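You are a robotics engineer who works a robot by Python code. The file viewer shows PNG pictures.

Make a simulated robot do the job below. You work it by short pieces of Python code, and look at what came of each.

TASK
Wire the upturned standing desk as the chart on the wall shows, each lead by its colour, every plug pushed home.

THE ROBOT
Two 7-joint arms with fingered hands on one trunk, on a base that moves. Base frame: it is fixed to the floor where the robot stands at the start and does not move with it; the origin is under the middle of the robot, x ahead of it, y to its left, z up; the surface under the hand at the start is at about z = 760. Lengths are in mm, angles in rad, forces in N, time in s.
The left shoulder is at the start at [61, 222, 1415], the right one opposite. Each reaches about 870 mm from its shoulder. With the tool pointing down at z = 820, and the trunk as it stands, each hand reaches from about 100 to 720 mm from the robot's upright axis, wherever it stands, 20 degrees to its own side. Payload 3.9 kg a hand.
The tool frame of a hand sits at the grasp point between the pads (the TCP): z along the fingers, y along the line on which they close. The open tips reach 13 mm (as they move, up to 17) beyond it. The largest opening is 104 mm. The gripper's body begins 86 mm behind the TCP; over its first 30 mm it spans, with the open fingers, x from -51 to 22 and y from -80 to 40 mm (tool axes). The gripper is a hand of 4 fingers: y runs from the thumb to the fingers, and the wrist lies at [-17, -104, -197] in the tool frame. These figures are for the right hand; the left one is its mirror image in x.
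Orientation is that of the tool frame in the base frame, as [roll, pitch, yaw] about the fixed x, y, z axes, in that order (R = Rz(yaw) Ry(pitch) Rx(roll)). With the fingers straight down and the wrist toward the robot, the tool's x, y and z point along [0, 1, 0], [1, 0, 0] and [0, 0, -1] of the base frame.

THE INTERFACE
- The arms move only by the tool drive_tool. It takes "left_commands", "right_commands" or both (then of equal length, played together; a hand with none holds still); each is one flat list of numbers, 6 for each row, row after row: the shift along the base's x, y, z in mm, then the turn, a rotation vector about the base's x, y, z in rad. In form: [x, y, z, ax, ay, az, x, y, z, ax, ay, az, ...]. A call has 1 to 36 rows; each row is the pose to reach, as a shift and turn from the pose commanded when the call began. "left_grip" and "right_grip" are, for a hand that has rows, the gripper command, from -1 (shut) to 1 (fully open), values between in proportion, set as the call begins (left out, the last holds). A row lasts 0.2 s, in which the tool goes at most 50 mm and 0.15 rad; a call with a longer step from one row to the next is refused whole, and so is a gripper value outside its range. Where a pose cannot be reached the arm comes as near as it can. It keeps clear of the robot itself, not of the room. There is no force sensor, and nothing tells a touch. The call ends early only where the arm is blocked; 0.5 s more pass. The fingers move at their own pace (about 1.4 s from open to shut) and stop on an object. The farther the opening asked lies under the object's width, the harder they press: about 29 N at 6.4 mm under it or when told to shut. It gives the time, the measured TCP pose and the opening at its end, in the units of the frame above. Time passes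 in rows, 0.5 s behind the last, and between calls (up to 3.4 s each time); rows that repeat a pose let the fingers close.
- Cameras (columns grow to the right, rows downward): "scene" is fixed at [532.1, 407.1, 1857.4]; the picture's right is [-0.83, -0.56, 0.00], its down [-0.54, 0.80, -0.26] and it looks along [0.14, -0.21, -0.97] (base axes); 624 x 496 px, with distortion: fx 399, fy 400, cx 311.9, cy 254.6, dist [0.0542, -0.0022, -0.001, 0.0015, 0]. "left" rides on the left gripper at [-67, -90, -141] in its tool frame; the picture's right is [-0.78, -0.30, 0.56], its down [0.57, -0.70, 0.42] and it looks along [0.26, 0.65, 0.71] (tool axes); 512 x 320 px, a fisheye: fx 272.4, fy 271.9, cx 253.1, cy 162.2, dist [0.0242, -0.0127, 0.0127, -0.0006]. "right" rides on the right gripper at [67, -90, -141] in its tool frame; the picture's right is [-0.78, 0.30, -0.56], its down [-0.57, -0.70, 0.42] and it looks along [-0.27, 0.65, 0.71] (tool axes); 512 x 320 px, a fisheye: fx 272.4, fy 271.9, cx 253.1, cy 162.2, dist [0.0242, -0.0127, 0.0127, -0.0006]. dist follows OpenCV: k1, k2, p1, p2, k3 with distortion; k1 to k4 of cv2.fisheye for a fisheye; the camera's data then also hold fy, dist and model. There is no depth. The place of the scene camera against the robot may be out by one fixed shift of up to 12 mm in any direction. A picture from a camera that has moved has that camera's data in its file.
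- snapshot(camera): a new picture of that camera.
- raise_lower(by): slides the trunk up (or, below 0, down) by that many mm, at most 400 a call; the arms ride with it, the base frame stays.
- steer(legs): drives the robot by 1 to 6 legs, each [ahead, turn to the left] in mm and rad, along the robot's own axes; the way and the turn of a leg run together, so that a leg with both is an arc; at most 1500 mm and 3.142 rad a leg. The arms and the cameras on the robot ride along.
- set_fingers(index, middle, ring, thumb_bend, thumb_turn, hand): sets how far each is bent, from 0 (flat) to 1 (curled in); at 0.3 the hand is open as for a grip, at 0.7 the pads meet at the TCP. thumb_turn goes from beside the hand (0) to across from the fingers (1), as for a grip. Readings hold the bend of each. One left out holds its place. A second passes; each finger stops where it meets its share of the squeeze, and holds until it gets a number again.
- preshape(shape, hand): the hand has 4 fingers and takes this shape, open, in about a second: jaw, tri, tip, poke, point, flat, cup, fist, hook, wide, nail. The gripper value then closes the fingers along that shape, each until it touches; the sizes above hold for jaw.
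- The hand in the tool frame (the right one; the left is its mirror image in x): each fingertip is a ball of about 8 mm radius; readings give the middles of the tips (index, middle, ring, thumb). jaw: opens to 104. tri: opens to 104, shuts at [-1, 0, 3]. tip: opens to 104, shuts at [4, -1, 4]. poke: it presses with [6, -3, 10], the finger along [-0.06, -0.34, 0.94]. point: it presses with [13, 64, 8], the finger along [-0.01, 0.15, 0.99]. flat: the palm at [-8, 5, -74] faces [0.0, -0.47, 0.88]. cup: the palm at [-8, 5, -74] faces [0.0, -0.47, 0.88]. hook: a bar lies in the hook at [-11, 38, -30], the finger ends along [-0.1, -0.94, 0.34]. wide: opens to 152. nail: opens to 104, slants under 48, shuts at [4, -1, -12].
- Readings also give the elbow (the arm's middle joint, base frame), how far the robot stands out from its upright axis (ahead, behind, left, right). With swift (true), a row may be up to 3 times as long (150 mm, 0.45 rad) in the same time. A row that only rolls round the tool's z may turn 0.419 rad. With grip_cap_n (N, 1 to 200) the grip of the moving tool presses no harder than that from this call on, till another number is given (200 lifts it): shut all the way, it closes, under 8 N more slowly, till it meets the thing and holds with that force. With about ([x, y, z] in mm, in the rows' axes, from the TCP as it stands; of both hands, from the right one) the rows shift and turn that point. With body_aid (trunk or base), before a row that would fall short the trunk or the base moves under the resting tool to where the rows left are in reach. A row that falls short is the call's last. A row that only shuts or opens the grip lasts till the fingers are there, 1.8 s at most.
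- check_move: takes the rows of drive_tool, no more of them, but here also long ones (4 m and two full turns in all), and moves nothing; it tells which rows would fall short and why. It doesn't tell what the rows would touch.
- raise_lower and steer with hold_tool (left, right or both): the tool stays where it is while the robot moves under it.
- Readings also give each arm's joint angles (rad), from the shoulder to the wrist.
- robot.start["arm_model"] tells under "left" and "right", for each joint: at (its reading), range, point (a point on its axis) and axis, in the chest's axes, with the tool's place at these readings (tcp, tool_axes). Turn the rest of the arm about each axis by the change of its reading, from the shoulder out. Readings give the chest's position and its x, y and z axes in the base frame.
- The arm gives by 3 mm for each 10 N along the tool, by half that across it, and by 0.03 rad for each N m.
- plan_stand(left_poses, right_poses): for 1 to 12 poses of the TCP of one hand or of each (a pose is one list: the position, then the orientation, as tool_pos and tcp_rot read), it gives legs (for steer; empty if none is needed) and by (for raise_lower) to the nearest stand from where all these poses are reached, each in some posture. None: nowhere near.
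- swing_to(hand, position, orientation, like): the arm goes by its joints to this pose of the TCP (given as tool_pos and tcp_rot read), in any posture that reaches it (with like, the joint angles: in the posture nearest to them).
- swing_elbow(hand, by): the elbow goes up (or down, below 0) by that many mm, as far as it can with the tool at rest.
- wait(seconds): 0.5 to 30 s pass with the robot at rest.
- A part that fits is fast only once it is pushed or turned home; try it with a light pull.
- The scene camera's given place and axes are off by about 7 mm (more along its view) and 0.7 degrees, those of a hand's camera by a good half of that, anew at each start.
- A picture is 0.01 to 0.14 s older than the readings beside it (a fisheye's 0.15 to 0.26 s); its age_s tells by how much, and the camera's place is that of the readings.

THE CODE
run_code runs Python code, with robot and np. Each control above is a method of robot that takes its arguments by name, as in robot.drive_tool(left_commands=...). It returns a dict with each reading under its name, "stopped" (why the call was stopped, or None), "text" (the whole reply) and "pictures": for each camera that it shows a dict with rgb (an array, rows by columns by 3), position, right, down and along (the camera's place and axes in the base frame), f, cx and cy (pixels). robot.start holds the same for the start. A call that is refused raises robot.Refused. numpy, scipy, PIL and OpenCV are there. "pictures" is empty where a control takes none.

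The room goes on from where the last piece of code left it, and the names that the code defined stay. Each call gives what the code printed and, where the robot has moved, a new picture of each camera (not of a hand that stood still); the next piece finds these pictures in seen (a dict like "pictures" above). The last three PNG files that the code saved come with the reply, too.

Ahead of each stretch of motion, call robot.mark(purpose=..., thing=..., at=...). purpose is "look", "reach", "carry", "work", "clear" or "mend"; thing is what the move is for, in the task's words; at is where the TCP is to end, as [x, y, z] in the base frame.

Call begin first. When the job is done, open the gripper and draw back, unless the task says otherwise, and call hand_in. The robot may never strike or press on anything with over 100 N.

Request:
begin()

```text
The code runs in /workdir/runs/start0.
time: 0.0
left_tool_pos: [389.2, 294.6, 1085.5]
left_tcp_rot: [3.141, 0.001, 1.571]
left_opening: 103.8
left_shape: jaw
left_bend: [0.3, 0.3, 0.3, 0.3, 0.98]
left_fingertips: [[-12.4, 59.5, 2.5], [10.3, 60.3, 3.9], [34.9, 59.6, -0.1], [0.0, -59.9, 1.1]]
left_joint angles: [-0.466, 0.372, -0.063, 2.51, 0.215, -1.358, 0.232]
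left_elbow: [-44.2, 317.8, 1163.7]
right_tool_pos: [528.8, -131.0, 1002.4]
right_tcp_rot: [-3.14, 0.0, 1.571]
right_opening: 103.4
right_shape: jaw
right_bend: [0.3, 0.3, 0.3, 0.3, 0.98]
right_fingertips: [[12.4, 59.1, 3.1], [-10.6, 60.2, 3.8], [-35.1, 58.6, -0.5], [-0.6, -60.2, 1.0]]
right_joint angles: [0.051, 0.241, -0.511, 1.88, -0.117, -1.255, 0.602]
right_elbow: [110.8, -277.7, 1128.4]
trunk travel left (down, up): [-866.0, 74.0]
robot x, y, heading: [3.2, -2.1, -0.002]
stands out: [607.0, 235.0, 385.0, 346.0]
chest position: [0.1, 0.9, 1414.2]
chest axes: [[1.0, 0.0, -0.0001], [0.0, 1.0, 0.0], [0.0001, 0.0, 1.0]]
at 0 s; pictures: scene, right, left
```

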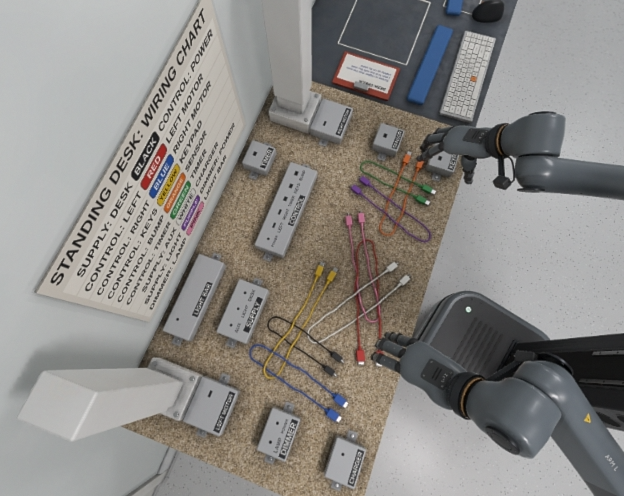

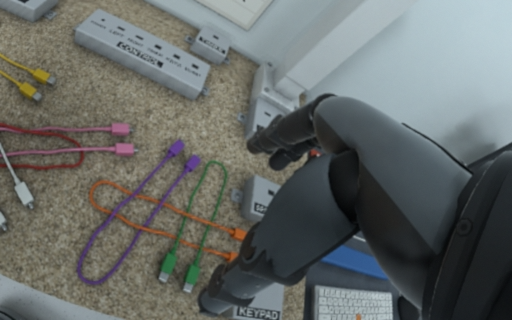

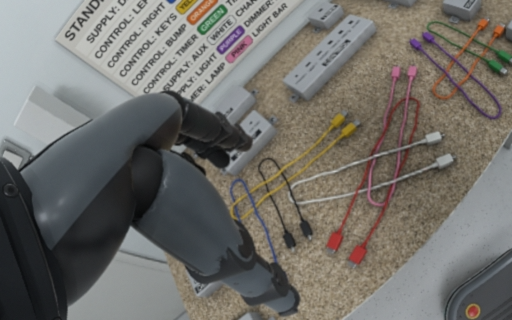

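```python
import numpy as np, cv2, os
from PIL import Image
print(os.getcwd())
print(robot.start.keys())
for k,v in robot.start['pictures'].items():
    print(k,{a:(b if a!='rgb' else b.shape) for a,b in v.items()})
print(robot.start['arm_model'])
print(robot.start['text'])
def up(rgb,box,s,name,rot=0):
    x0,y0,x1,y1=box
    im=Image.fromarray(rgb[y0:y1,x0:x1]).resize(((x1-x0)*s,(y1-y0)*s),Image.LANCZOS)
    if rot: im=im.rotate(rot,expand=True,resample=Image.BICUBIC)
    im.save(name)
sc=robot.start['pictures']['scene']['rgb']
up(sc,(0,0,624,496),2,'a.png')
up(sc,(30,0,270,330),4,'b.png',-58)
```

```text
/workdir/runs/start0
dict_keys(['stopped', 'text', 'time', 'left_tool_pos', 'left_tcp_rot', 'left_opening', 'left_shape', 'left_bend', 'left_fingertips', 'left_joint angles', 'left_elbow', 'right_tool_pos', 'right_tcp_rot', 'right_opening', 'right_shape', 'right_bend', 'right_fingertips', 'right_joint angles', 'right_elbow', 'trunk travel left (down, up)', 'robot x, y, heading', 'stands out', 'chest position', 'chest axes', 'pictures', 'arm_model'])
scene {'position': array([ 532.1,  407.1, 1857.4]), 'right': array([-0.8262, -0.5633,  0.    ]), 'down': array([-0.5444,  0.7985, -0.2568]), 'along': array([ 0.1447, -0.2122, -0.9665]), 'f': 399.0, 'cx': 311.9, 'cy': 254.6, 'fy': 400.0, 'dist': array([ 0.0542, -0.0022, -0.001 ,  0.0015,  0.    ]), 'model': 'radial', 'age_s': 0.029, 'rgb': (496, 624, 3)}
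right {'position': array([ 439.7,  -63.6, 1143.4]), 'right': array([ 0.296 , -0.7756,  0.5574]), 'down': array([-0.7019, -0.5724, -0.4238]), 'along': array([ 0.6478, -0.2658, -0.7139]), 'f': 272.4, 'cx': 253.1, 'cy': 162.2, 'fy': 271.9, 'dist': array([ 0.0242, -0.0127,  0.0127, -0.0006]), 'model': 'fisheye', 'age_s': 0.183, 'rgb': (320, 512, 3)}
left {'position': array([ 298.4,  226.9, 1227.2]), 'right': array([-0.2956, -0.7758, -0.5574]), 'down': array([-0.7006,  0.5726, -0.4256]), 'along': array([ 0.6495,  0.2647, -0.7129]), 'f': 272.4, 'cx': 253.1, 'cy': 162.2, 'fy': 271.9, 'dist': array([ 0.0242, -0.0127,  0.0127, -0.0006]), 'model': 'fisheye', 'age_s': 0.254, 'rgb': (320, 512, 3)}
{'left': {'at': [-0.46618, 0.37123, -0.06353, 2.50961, 0.21485, -1.35752, 0.23126], 'range': [[-1.15192, 2.96706], [-0.40143, 2.56563], [-2.56563, 2.56563], [0.03491, 2.51327], [-2.86234, 2.86234], [-2.00713, 2.00713], [-3.00197, 3.00197]], 'point': [[69.9, 153.5, 0.1], [60.6, 222.3, 2.2], [21.7, 251.1, -69.8], [-42.5, 320.3, -251.3], [67.8, 303.5, -232.8], [284.6, 311.5, -130.8], [317.7, 311.5, -174.7]], 'axis': [[0.0, -0.9553, -0.2956], [0.8934, 0.1328, -0.4293], [0.4482, -0.3313, 0.8303], [-0.0885, -0.9407, -0.3276], [-0.8871, 0.224, -0.4035], [-0.1831, -0.9734, -0.1379], [-0.6018, 0.0, 0.7986]], 'slides': [False, False, False, False, False, False, False], 'tcp': [389.1, 294.7, -327.3], 'tool_axes': [[0.0, 1.0, -0.0001], [1.0, 0.0, 0.0], [0.0, -0.0001, -1.0]]}, 'right': {'at': [0.05027, 0.24155, -0.51191, 1.8792, -0.11659, -1.25419, 0.60196], 'range': [[-1.15192, 2.96706], [-0.40143, 2.56563], [-2.56563, 2.56563], [0.03491, 2.51327], [-2.86234, 2.86234], [-2.00713, 2.00713], [-3.00197, 3.00197]], 'point': [[69.9, -153.6, 0.1], [70.9, -223.1, 0.1], [75.3, -243.8, -84.0], [111.3, -277.6,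 -282.6], [209.3, -221.3, -286.5], [425.6, -147.4, -213.9], [458.7, -147.4, -257.9]], 'axis': [[0.0, -0.9554, 0.2955], [-0.9987, -0.0149, -0.0481], [0.0503, -0.2388, -0.9698], [0.4917, -0.8392, 0.2321], [0.8131, 0.5379, 0.2226], [0.4521, -0.8243, 0.3407], [0.6017, -0.0001, -0.7987]], 'slides': [False, False, False, False, False, False, False], 'tcp': [530.0, -130.6, -410.5], 'tool_axes': [[0.0002, 1.0, 0.0], [1.0, -0.0002, -0.0001], [-0.0001, 0.0, -1.0]]}}
time: 0.0
left_tool_pos: [389.2, 294.6, 1085.5]
left_tcp_rot: [3.141, 0.001, 1.571]
left_opening: 103.8
left_shape: jaw
left_bend: [0.3, 0.3, 0.3, 0.3, 0.98]
left_fingertips: [[-12.4, 59.5, 2.5], [10.3, 60.3, 3.9], [34.9, 59.6, -0.1], [0.0, -59.9, 1.1]]
left_joint angles: [-0.466, 0.372, -0.063, 2.51, 0.215, -1.358, 0.232]
left_elbow: [-44.2, 317.8, 1163.7]
right_tool_pos: [528.8, -131.0, 1002.4]
right_tcp_rot: [-3.14, 0.0, 1.571]
right_opening: 103.4
right_shape: jaw
right_bend: [0.3, 0.3, 0.3, 0.3, 0.98]
right_fingertips: [[12.4, 59.1, 3.1], [-10.6, 60.2, 3.8], [-35.1, 58.6, -0.5], [-0.6, -60.2, 1.0]]
right_joint angles: [0.051, 0.241, -0.511, 1.88, -0.117, -1.255, 0.602]
right_elbow: [110.8, -277.7, 1128.4]
trunk travel left (down, up): [-866.0, 74.0]
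robot x, y, heading: [3.2, -2.1, -0.002]
stands out: [607.0, 235.0, 385.0, 346.0]
chest position: [0.1, 0.9, 1414.2]
chest axes: [[1.0, 0.0, -0.0001], [0.0, 1.0, 0.0], [0.0001, 0.0, 1.0]]
at 0 s; pictures: a.png, b.png
```

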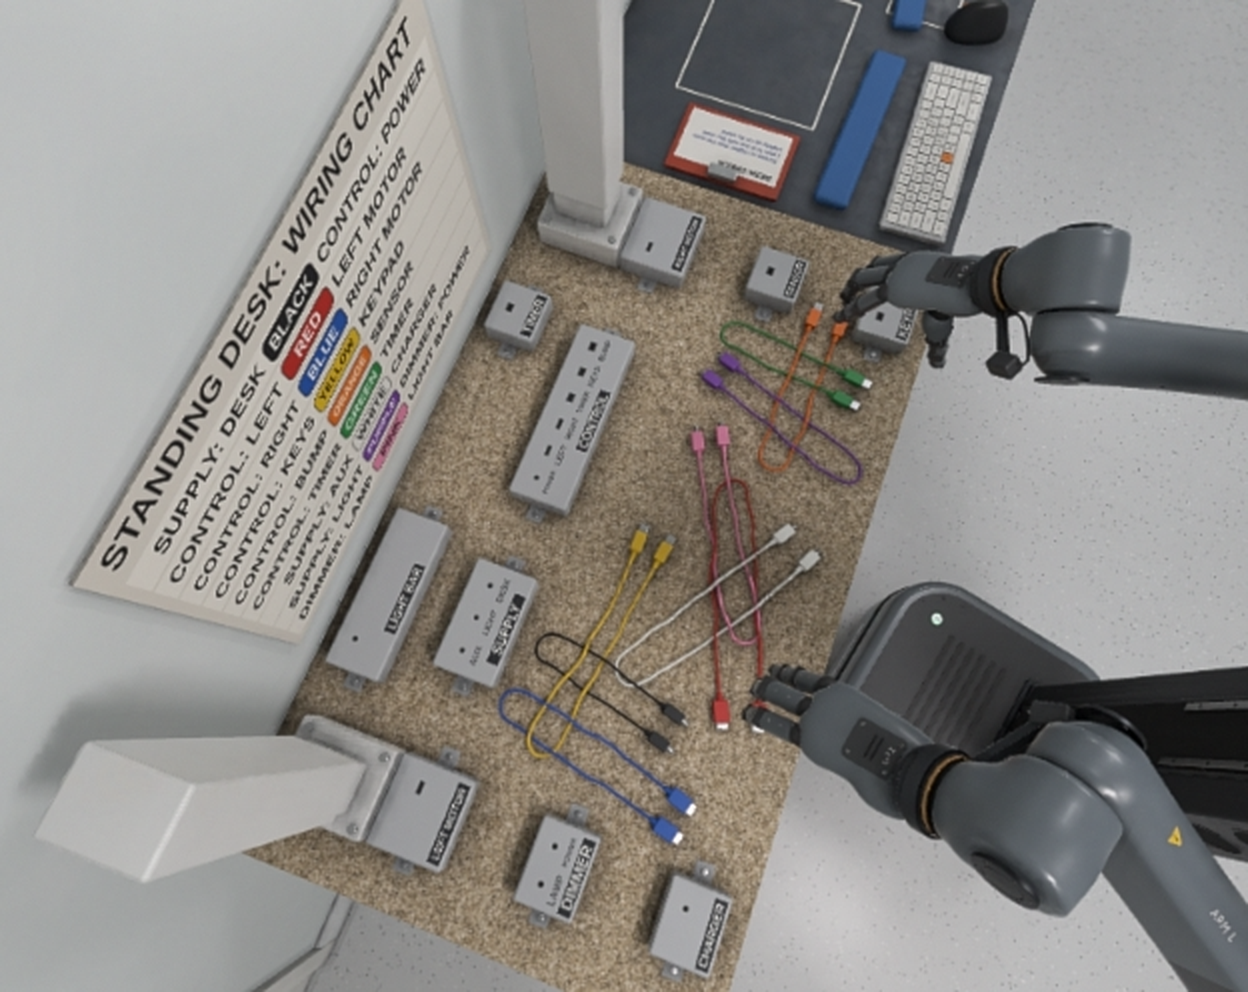

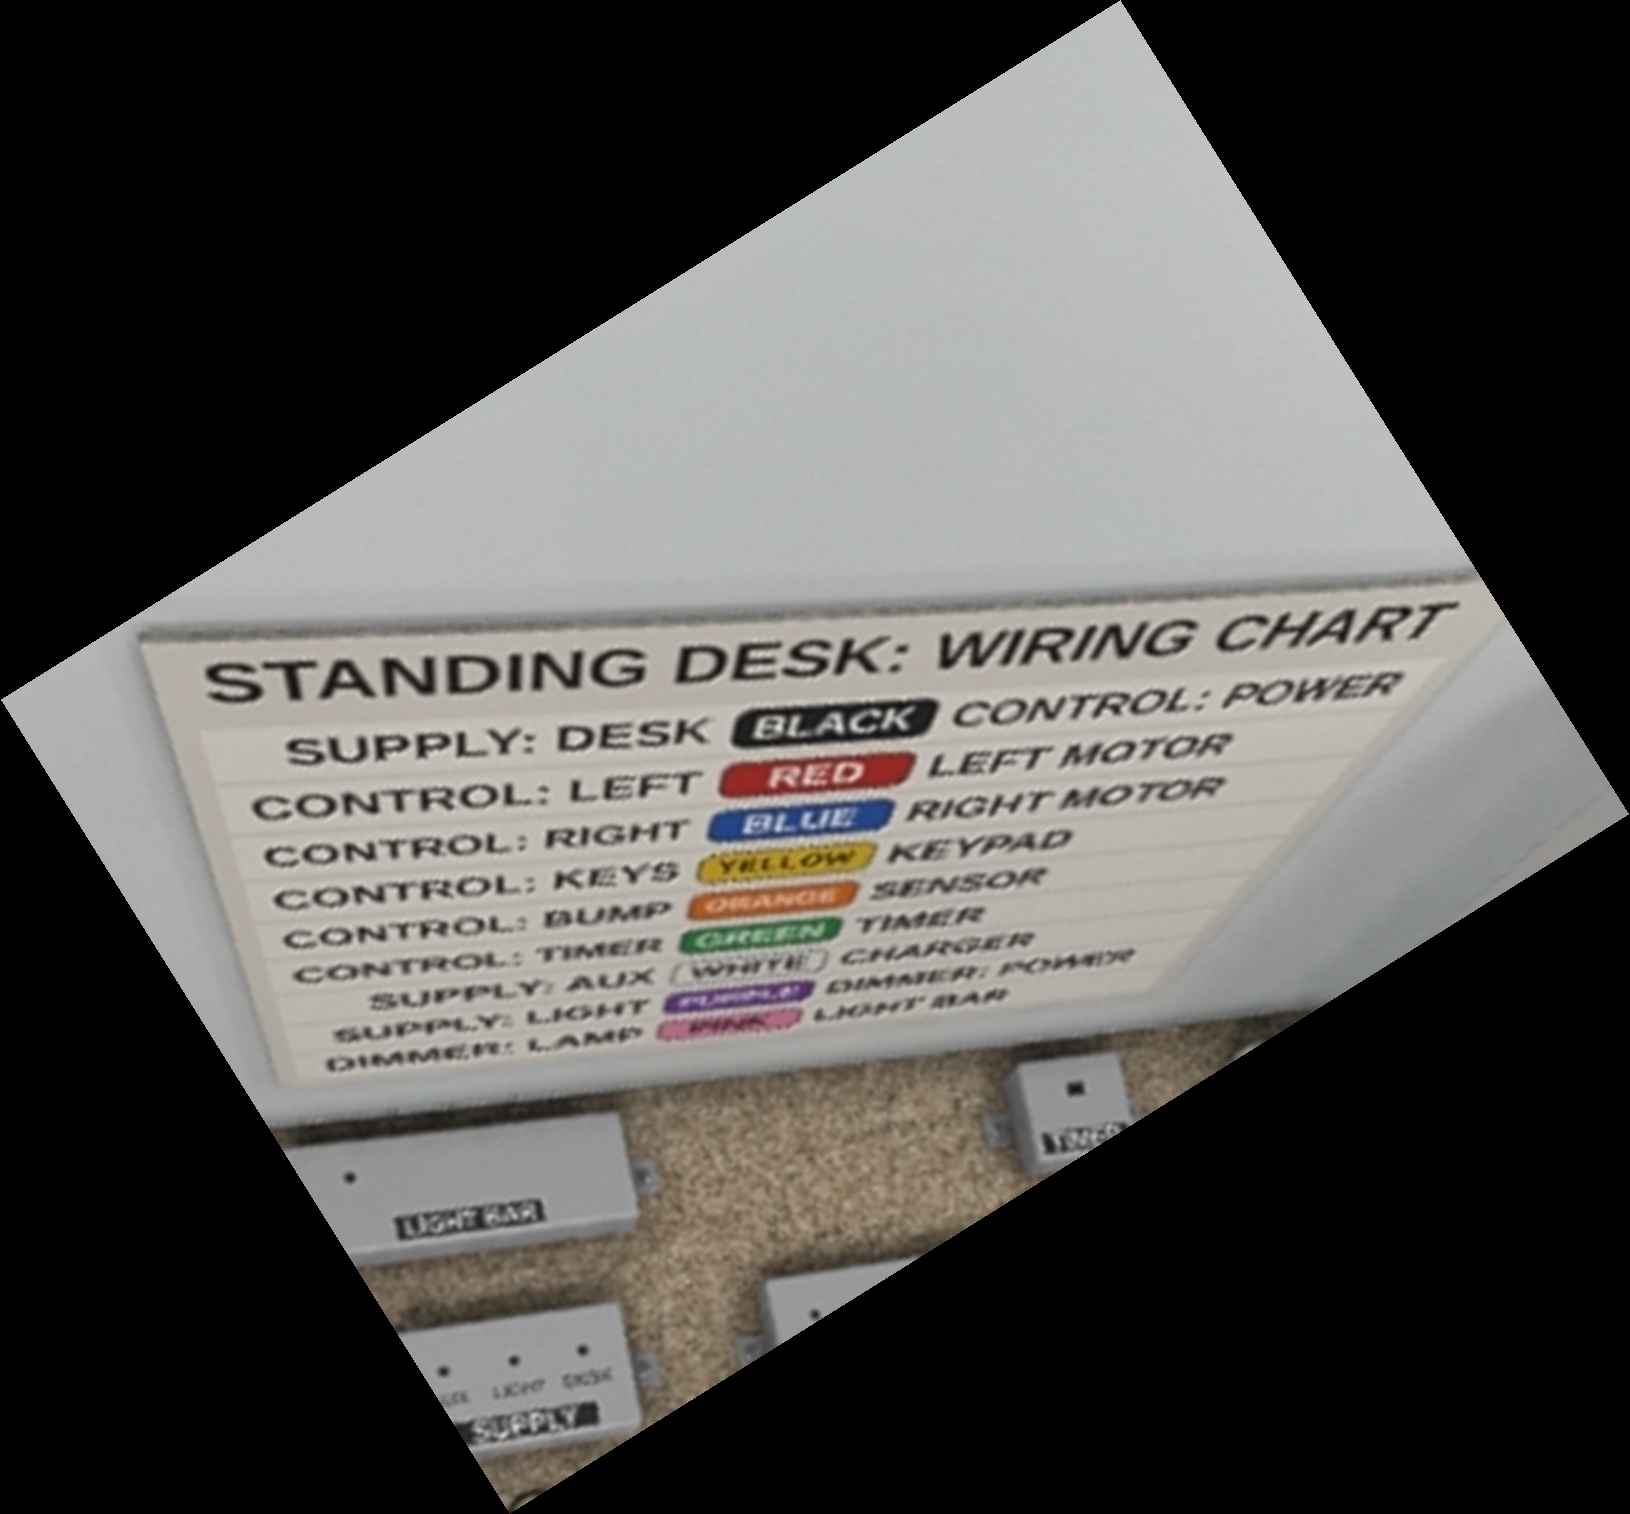

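```python
import time
from scipy.spatial.transform import Rotation as Rot
from scipy.optimize import least_squares
def camR(c): return np.array([c['right'],c['down'],c['along']],float)
def proj(c,P):
    P=np.asarray(P,float); sh=P.shape[:-1]
    q=(P.reshape(-1,3)-c['position'])@camR(c).T
    d=c['dist']
    if c['model']=='fisheye':
        r=np.hypot(q[:,0],q[:,1]); th=np.arctan2(r,q[:,2])
        td=th*(1+d[0]*th**2+d[1]*th**4+d[2]*th**6+d[3]*th**8)
        s=td/np.maximum(r,1e-9); x=q[:,0]*s; y=q[:,1]*s
    else:
        a=q[:,0]/q[:,2]; b=q[:,1]/q[:,2]; r2=a*a+b*b
        k=1+d[0]*r2+d[1]*r2**2+d[4]*r2**3
        x=a*k+2*d[2]*a*b+d[3]*(r2+2*a*a); y=b*k+d[2]*(r2+2*b*b)+2*d[3]*a*b
    return np.stack([c['f']*x+c['cx'],c['fy']*y+c['cy']],-1).reshape(sh+(2,))
def ray(c,uv):
    uv=np.asarray(uv,float); sh=uv.shape[:-1]; uv=uv.reshape(-1,2)
    x=(uv[:,0]-c['cx'])/c['f']; y=(uv[:,1]-c['cy'])/c['fy']; d=c['dist']
    if c['model']=='fisheye':
        td=np.hypot(x,y); th=td.copy()
        for i in range(20): th=td/(1+d[0]*th**2+d[1]*th**4+d[2]*th**6+d[3]*th**8)
        s=np.sin(th)/np.maximum(td,1e-12); q=np.stack([x*s,y*s,np.cos(th)],-1)
    else:
        a=x.copy();b=y.copy()
        for i in range(30):
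            r2=a*a+b*b;k=1+d[0]*r2+d[1]*r2**2+d[4]*r2**3
            a=(x-2*d[2]*a*b-d[3]*(r2+2*a*a))/k; b=(y-d[2]*(r2+2*b*b)-2*d[3]*a*b)/k
        q=np.stack([a,b,np.ones_like(a)],-1); q/=np.linalg.norm(q,axis=1)[:,None]
    return (q@camR(c)).reshape(sh+(3,))
def onz(c,uv,z):
    r=ray(c,uv); t=(z-c['position'][2])/r[...,2]
    return c['position']+r*t[...,None]
def ortho(c,z,xr,yr,s,name=None,grid=50,ret=False):
    # picture: up = +x, left = +y
    xs=xr[1]-(np.arange(int((xr[1]-xr[0])*s))+.5)/s; ys=yr[1]-(np.arange(int((yr[1]-yr[0])*s))+.5)/s
    X,Y=np.meshgrid(xs,ys,indexing='ij')
    uv=proj(c,np.stack([X,Y,np.full_like(X,z)],-1)).astype(np.float32)
    im=cv2.remap(np.ascontiguousarray(c['rgb']),uv[...,0],uv[...,1],cv2.INTER_CUBIC)
    if grid:
        for x in range(int(np.ceil(xr[0]/grid)*grid),int(xr[1]),grid):
            r=int((xr[1]-x)*s); cv2.line(im,(0,r),(12,r),(255,255,0),1); cv2.putText(im,str(x),(14,r+4),0,0.4,(255,255,0),1)
            for y in range(int(np.ceil(yr[0]/grid)*grid),int(yr[1]),grid):
                cc=int((yr[1]-y)*s); cv2.drawMarker(im,(cc,r),(0,255,255),cv2.MARKER_CROSS,5,1)
        for y in range(int(np.ceil(yr[0]/grid)*grid),int(yr[1]),grid):
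            cc=int((yr[1]-y)*s); cv2.putText(im,str(y),(cc-12,12),0,0.4,(255,255,0),1)
    if name: Image.fromarray(im).save(name)
    return im
S0=robot.start['pictures']
ortho(S0['scene'],760,(250,950),(-550,650),1.4,'a.png')
up(S0['right']['rgb'],(0,0,512,320),3,'b.png')
up(S0['left']['rgb'],(0,0,512,320),3,'c.png')
```

```text
at 0 s; pictures: a.png, b.png, c.png
```

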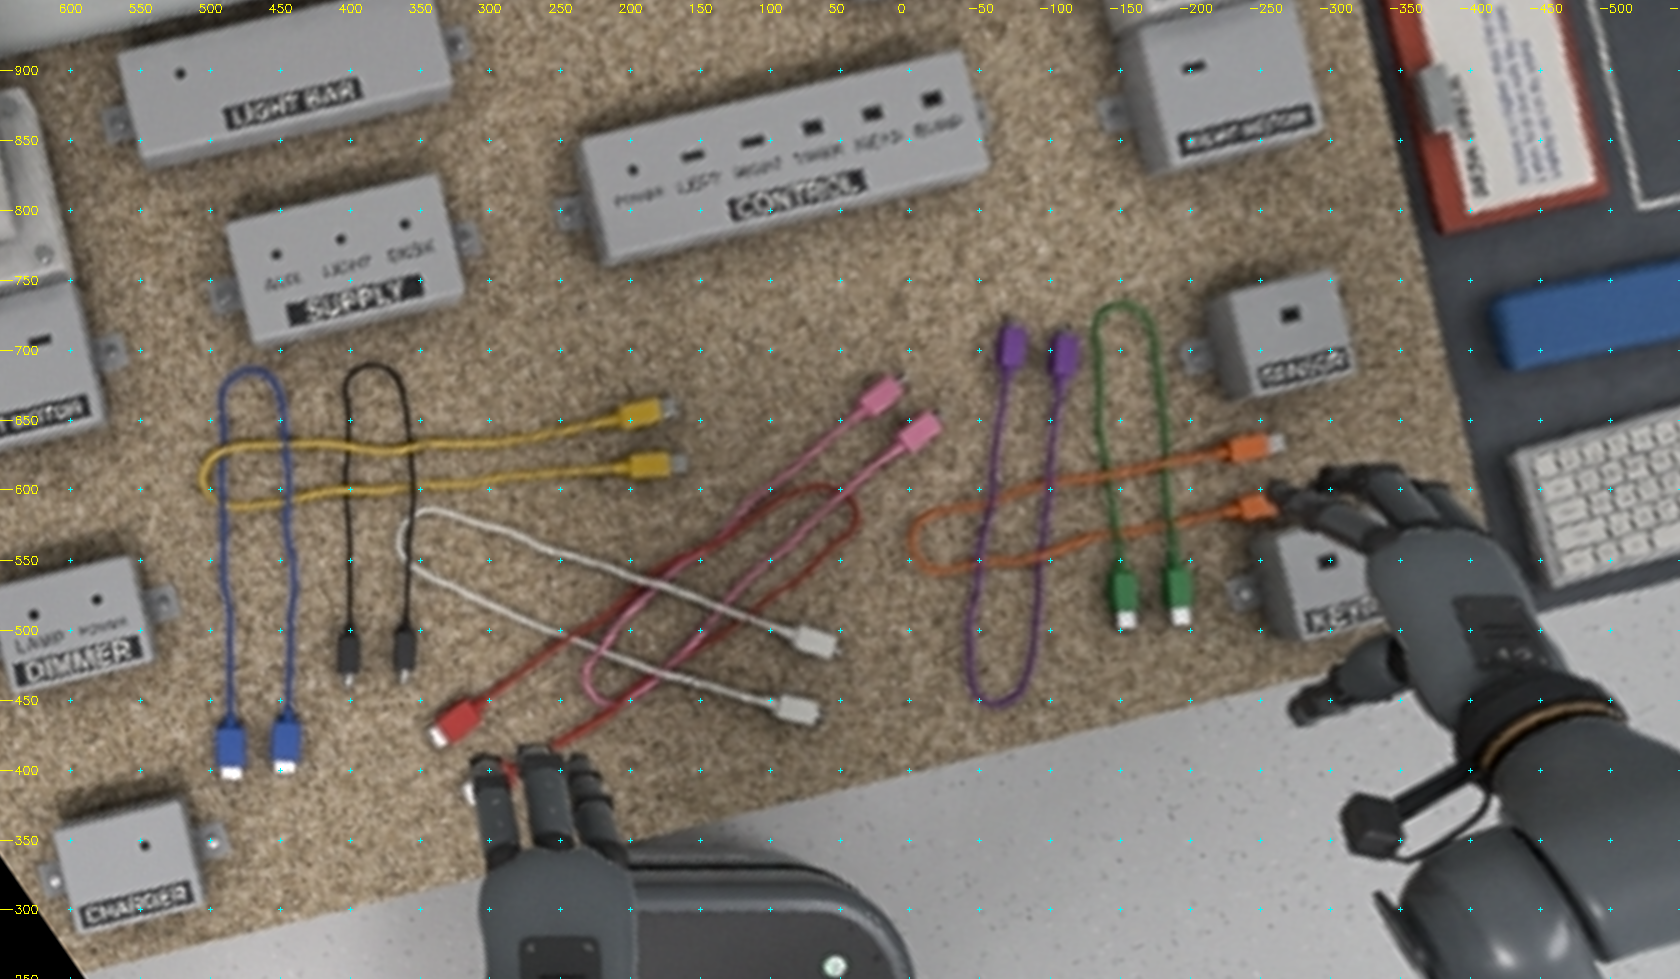

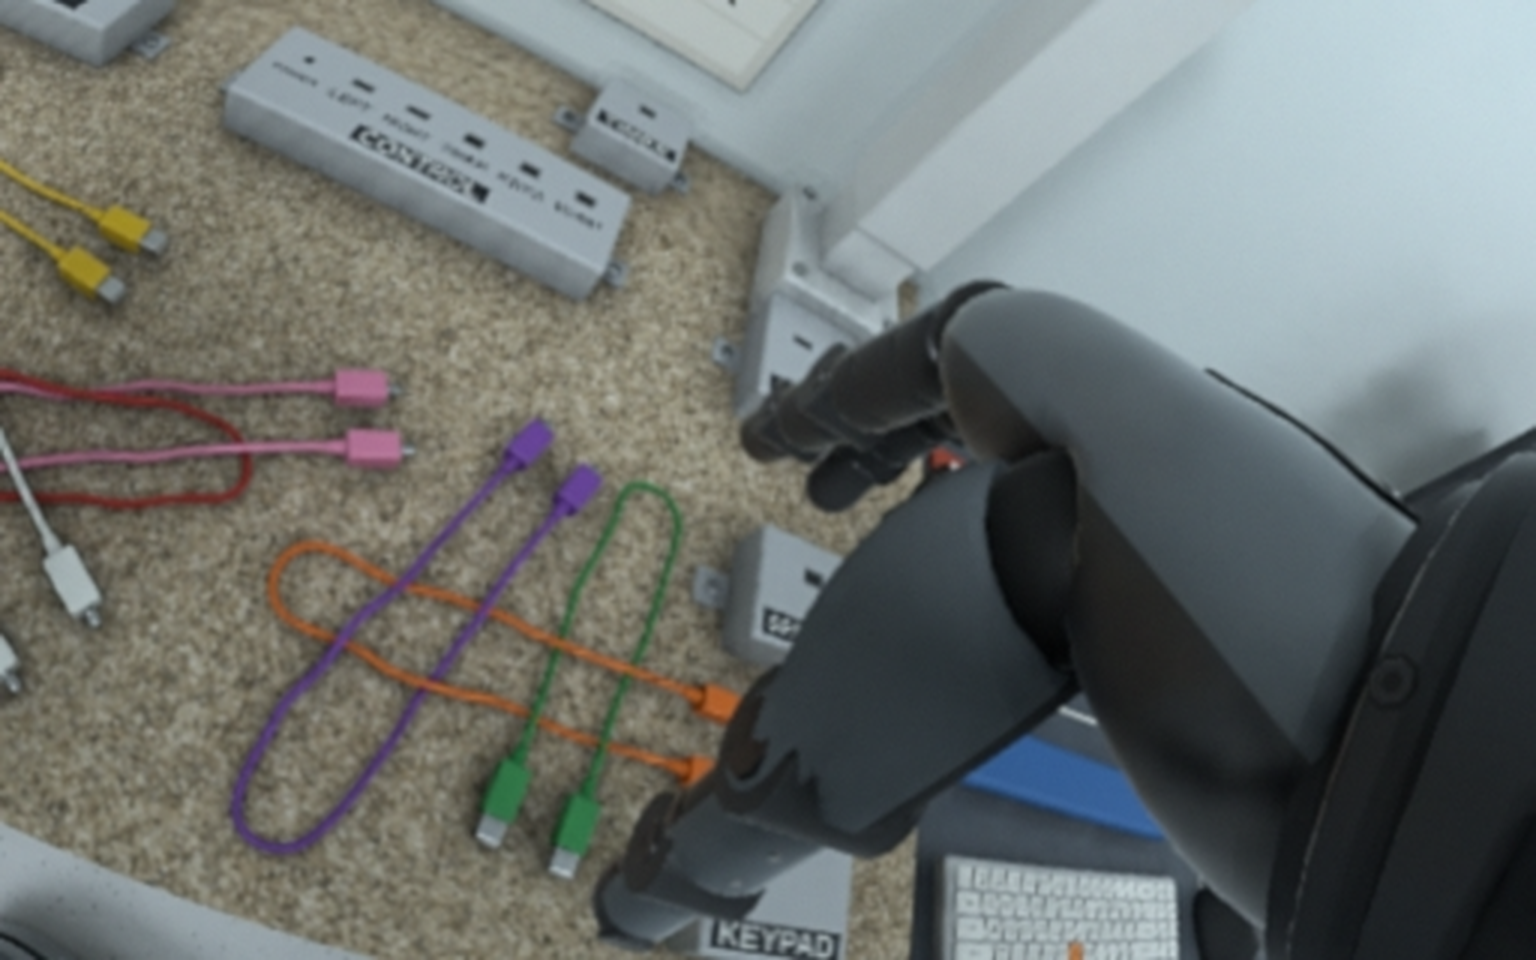

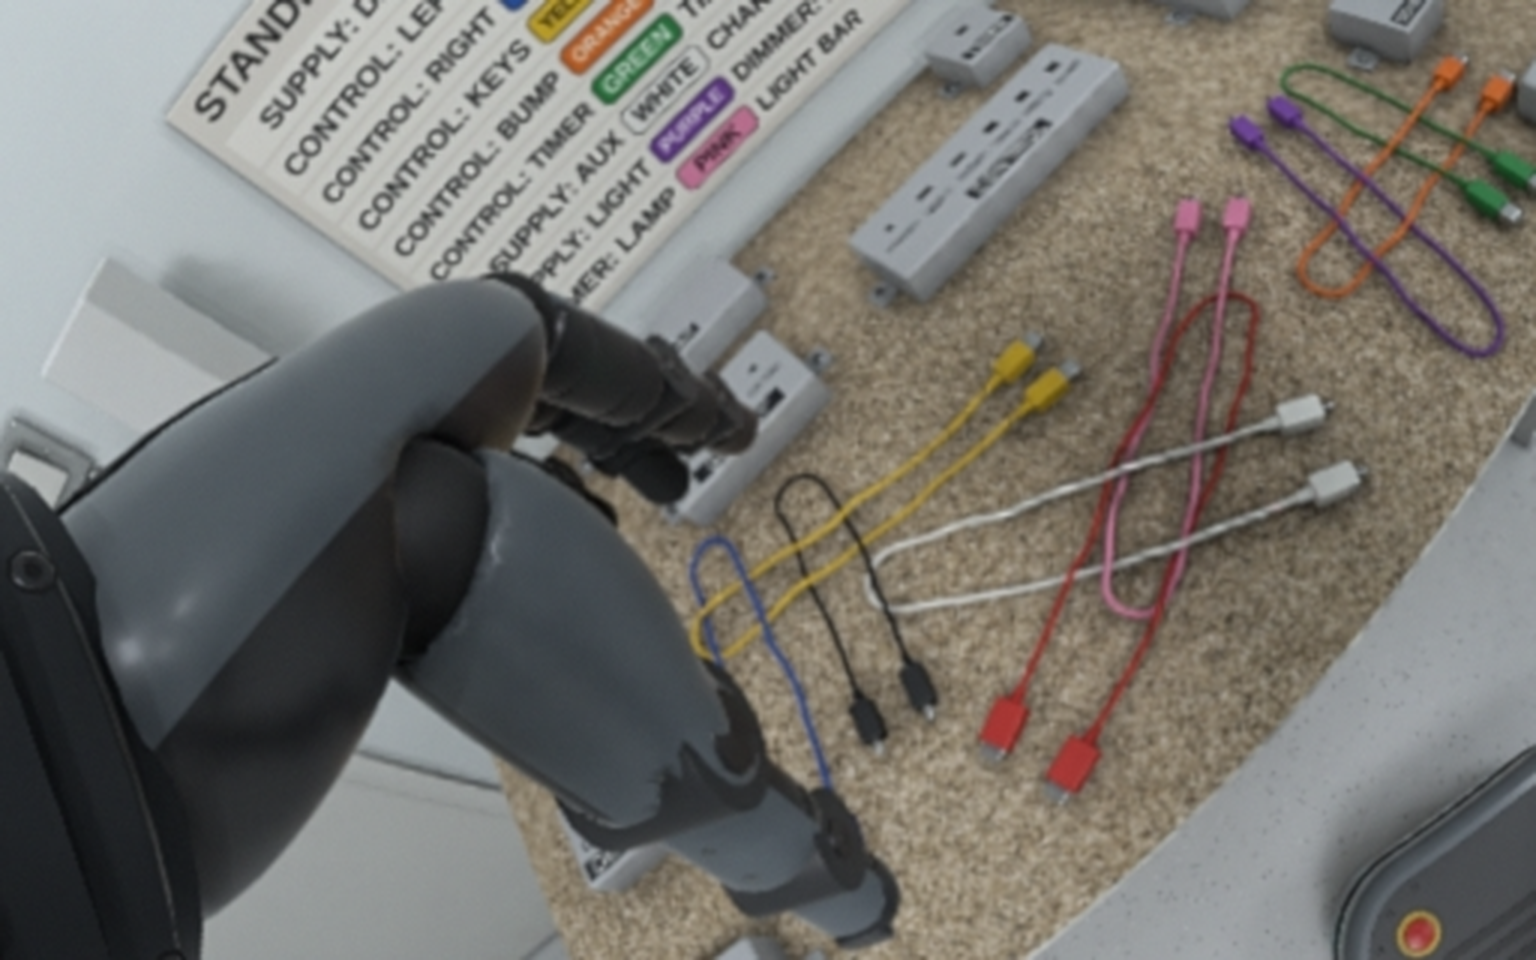

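```python
def crops(lst,s,name,cols=4):
    ims=[]
    for rgb,(u,v),h in lst:
        M=np.array([[s,0,-(u-h)*s],[0,s,-(v-h)*s]],float)
        im=cv2.warpAffine(np.ascontiguousarray(rgb),M,(int(2*h*s),int(2*h*s)),flags=cv2.INTER_LANCZOS4)
        ims.append(im)
    H=max(i.shape[0] for i in ims)
    rows=int(np.ceil(len(ims)/cols)); out=np.zeros((rows*(H+4),cols*(H+4),3),np.uint8)
    for k,im in enumerate(ims):
        r,c=divmod(k,cols); out[r*(H+4):r*(H+4)+im.shape[0],c*(H+4):c*(H+4)+im.shape[1]]=im
    Image.fromarray(out).save(name)
R0=S0['right']['rgb'];L0=S0['left']['rgb']
crops([(R0,(37,85),24),(R0,(123,140),24),(R0,(185,155),24),(R0,(178,272),24),(R0,(24,205),24),(R0,(125,32),24),(R0,(178,58),24),(R0,(270,190),24),
       (L0,(346,250),24),(L0,(298,235),24),(L0,(440,149),24),(L0,(346,124),24)],8,'a.png')
crops([(sc,(322,272),18),(sc,(355,220),18),(sc,(360,185),18),(sc,(425,195),18),(sc,(410,160),18),(sc,(400,273),18),(sc,(335,363),18),(sc,(338,407),18),(sc,(365,357),18),(sc,(272,232),18),(sc,(292,185),18),(sc,(210,393),18)],11,'b.png')
r2=robot.snapshot(camera='scene')
print(r2.keys()); print(r2['text'])
print(np.abs(r2['pictures']['scene']['rgb'].astype(int)-sc).mean())
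```

```text
dict_keys(['stopped', 'text', 'taken', 'pictures'])
taken
0.8184622277364213
at 0 s; pictures: a.png, b.png
```

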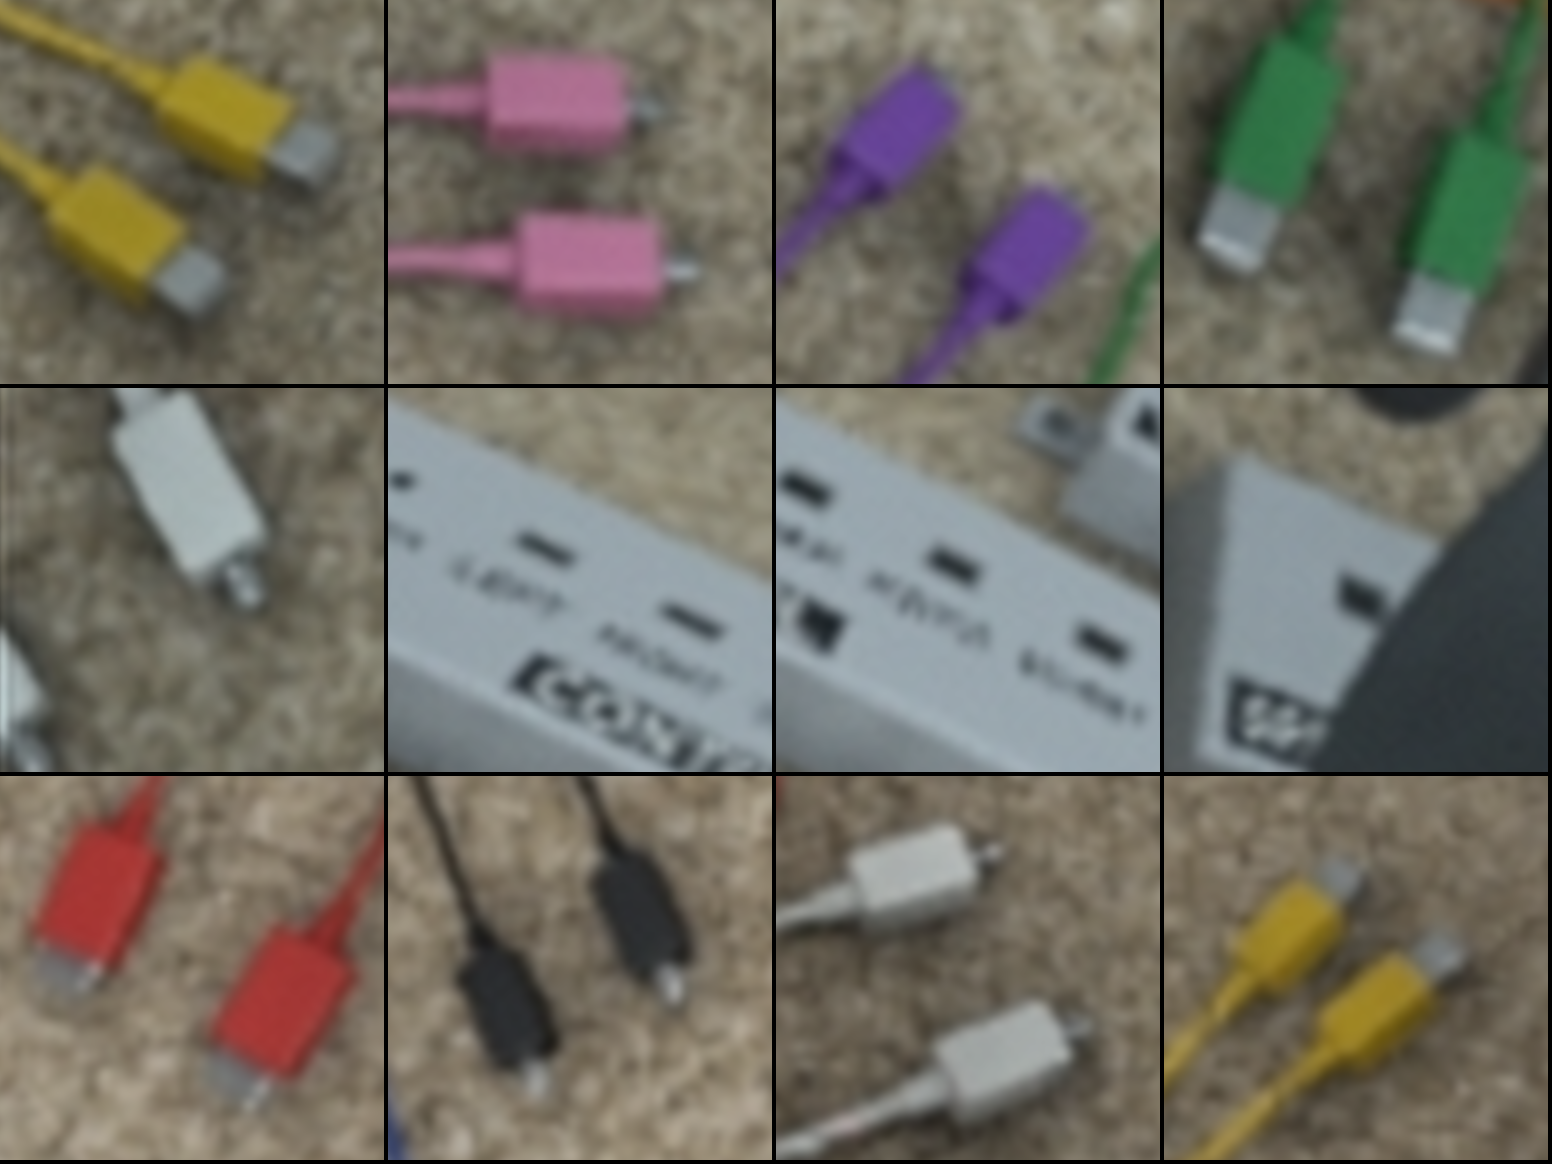

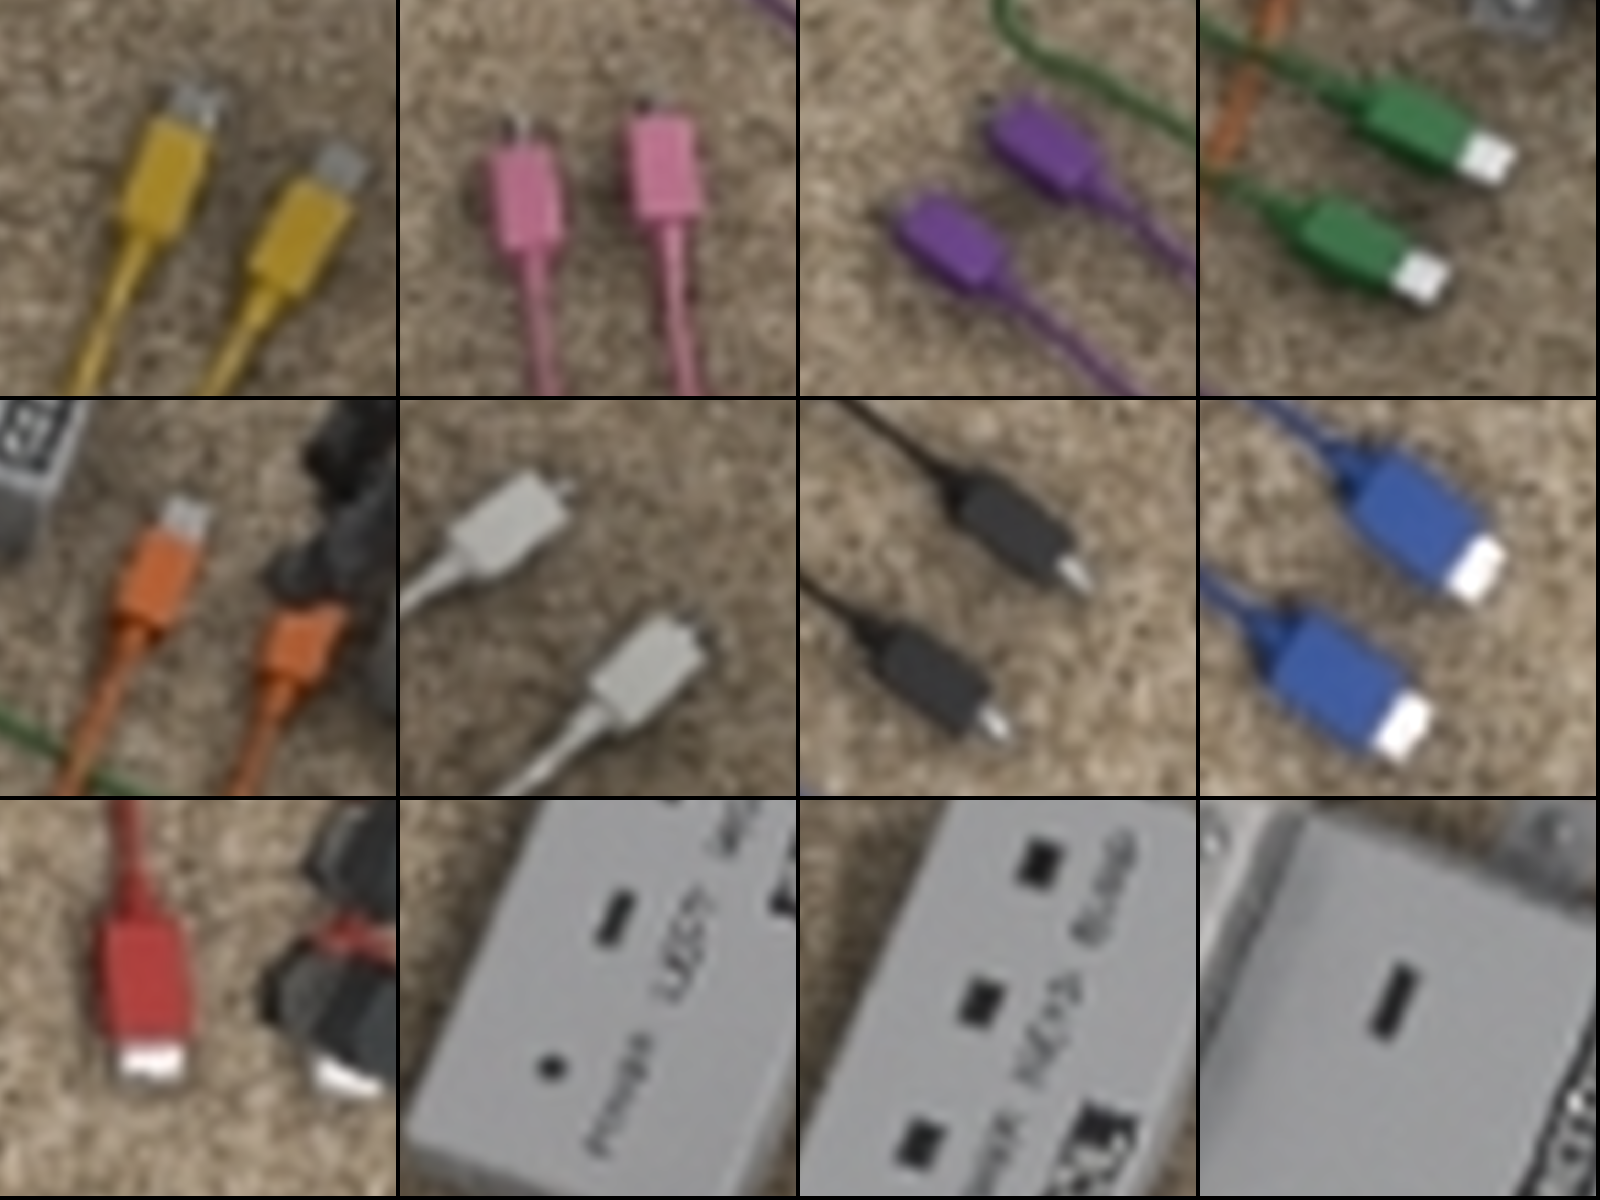

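```python
def gray(rgb): return cv2.cvtColor(np.ascontiguousarray(rgb),cv2.COLOR_RGB2GRAY).astype(np.float32)
def dark_centroid(rgb,uv,h=5):
    g=gray(rgb); u,v=uv
    for it in range(3):
        u0,v0=int(round(u)),int(round(v))
        p=g[v0-h:v0+h+1,u0-h:u0+h+1]
        bg=np.percentile(p,70); w=np.clip(bg-p-0.25*(bg-p.min()),0,None)
        n,lab=cv2.connectedComponents((w>0).astype(np.uint8))
        yy,xx=np.mgrid[-h:h+1,-h:h+1]
        k=np.argmax(w*np.exp(-(xx**2+yy**2)/(2*(h/2)**2))); w=w*(lab==lab.flat[k])
        u=u0+(w*xx).sum()/w.sum(); v=v0+(w*yy).sum()/w.sum()
    return np.array([u,v])
sock_px={'C_POWER':(536,477),'C_LEFT':(548,450),'C_RIGHT':(560,424),'C_TIMER':(571,398),'C_KEYS':(582,372),'C_BUMP':(593,346),
'TIMER':(510,307),'RMOTOR':(649,246),'SENSOR':(770,271),'KEYPAD':(880,317),'S_DESK':(490,586),'S_LIGHT':(476,618),'S_AUX':(463,650),
'LIGHTBAR':(354,638),'LMOTOR':(420,788),'D_POWER':(555,846),'D_LAMP':(541,884),'CHARGER':(686,909)}
sock_uv={k:dark_centroid(sc,(np.array(v)+.5)/2-.5) for k,v in sock_px.items()}
rp={'C_POWER':(309,60),'C_LEFT':(363,85),'C_RIGHT':(418,111),'C_TIMER':(474,140),'C_KEYS':(529,169),'C_BUMP':(585,198),'TIMER':(647,111),'RMOTOR':(802,343)}
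lp={'C_POWER':(889,228),'C_LEFT':(925,193),'C_RIGHT':(959,160),'C_TIMER':(992,127),'C_KEYS':(1023,96),'C_BUMP':(1053,67),'TIMER':(961,31),'S_DESK':(753,369)}
rs={k:dark_centroid(R0,(np.array(v)+.5)/3-.5) for k,v in rp.items()}
ls={k:dark_centroid(L0,(np.array(v)+.5)/3-.5,4) for k,v in lp.items()}
def tri(obs):
    A=np.zeros((3,3));b=np.zeros(3)
    for c,uv in obs:
        r=ray(c,uv);M=np.eye(3)-np.outer(r,r);A+=M;b+=M@c['position']
    P=np.linalg.solve(A,b)
    return P,[np.round(proj(c,P)-uv,1) for c,uv in obs]
for k in sock_uv:
    obs=[(S0['scene'],sock_uv[k])]+([(S0['right'],rs[k])] if k in rs else [])+([(S0['left'],ls[k])] if k in ls else [])
    if len(obs)>1: print(k,*tri(obs))
a=ortho(S0['scene'],760,(380,850),(-300,450),1.5,grid=50);b=ortho(S0['right'],760,(380,850),(-300,450),1.5,grid=50);c=ortho(S0['left'],760,(380,850),(-300,450),1.5,grid=50)
Image.fromarray(np.vstack([b,c])).save('a.png')
```

```text
C_POWER [817.41818029 199.73836721 805.81656194] [array([ 1. , -2.3]), array([ 1.2, -2.2]), array([-0.2,  3.6])]
C_LEFT [826.5291     159.07767907 806.14551286] [array([ 1.1, -2. ]), array([ 1.3, -2.1]), array([-0.3,  3.5])]
C_RIGHT [835.68913612 118.66316774 806.59812433] [array([ 1.1, -1.8]), array([ 1.4, -2.1]), array([-0.2,  3.3])]
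C_TIMER [844.76240797  78.11295932 806.97891803] [array([ 1.2, -1.6]), array([ 1.6, -2.1]), array([-0.3,  3.2])]
C_KEYS [853.65920713  37.82980756 807.46158172] [array([ 1.2, -1.3]), array([ 1.7, -2. ]), array([-0.3,  3. ])]
C_BUMP [863.1229489   -2.43882247 807.4757587 ] [array([ 1.2, -1.1]), array([ 1.8, -1.9]), array([-0.4,  2.9])]
TIMER [997.88874906  13.89323821 806.9973997 ] [array([ 1.4, -1.3]), array([ 2.1, -1.7]), array([-0.4,  3.1])]
RMOTOR [ 888.83676988 -180.30068087  797.92197666] [array([-0.2,  0.4]), array([0.5, 0.1])]
S_DESK [780.8134626  355.12242149 811.90276986] [array([ 0.8, -3.1]), array([-1.8,  2.9])]
at 0 s; pictures: a.png
```

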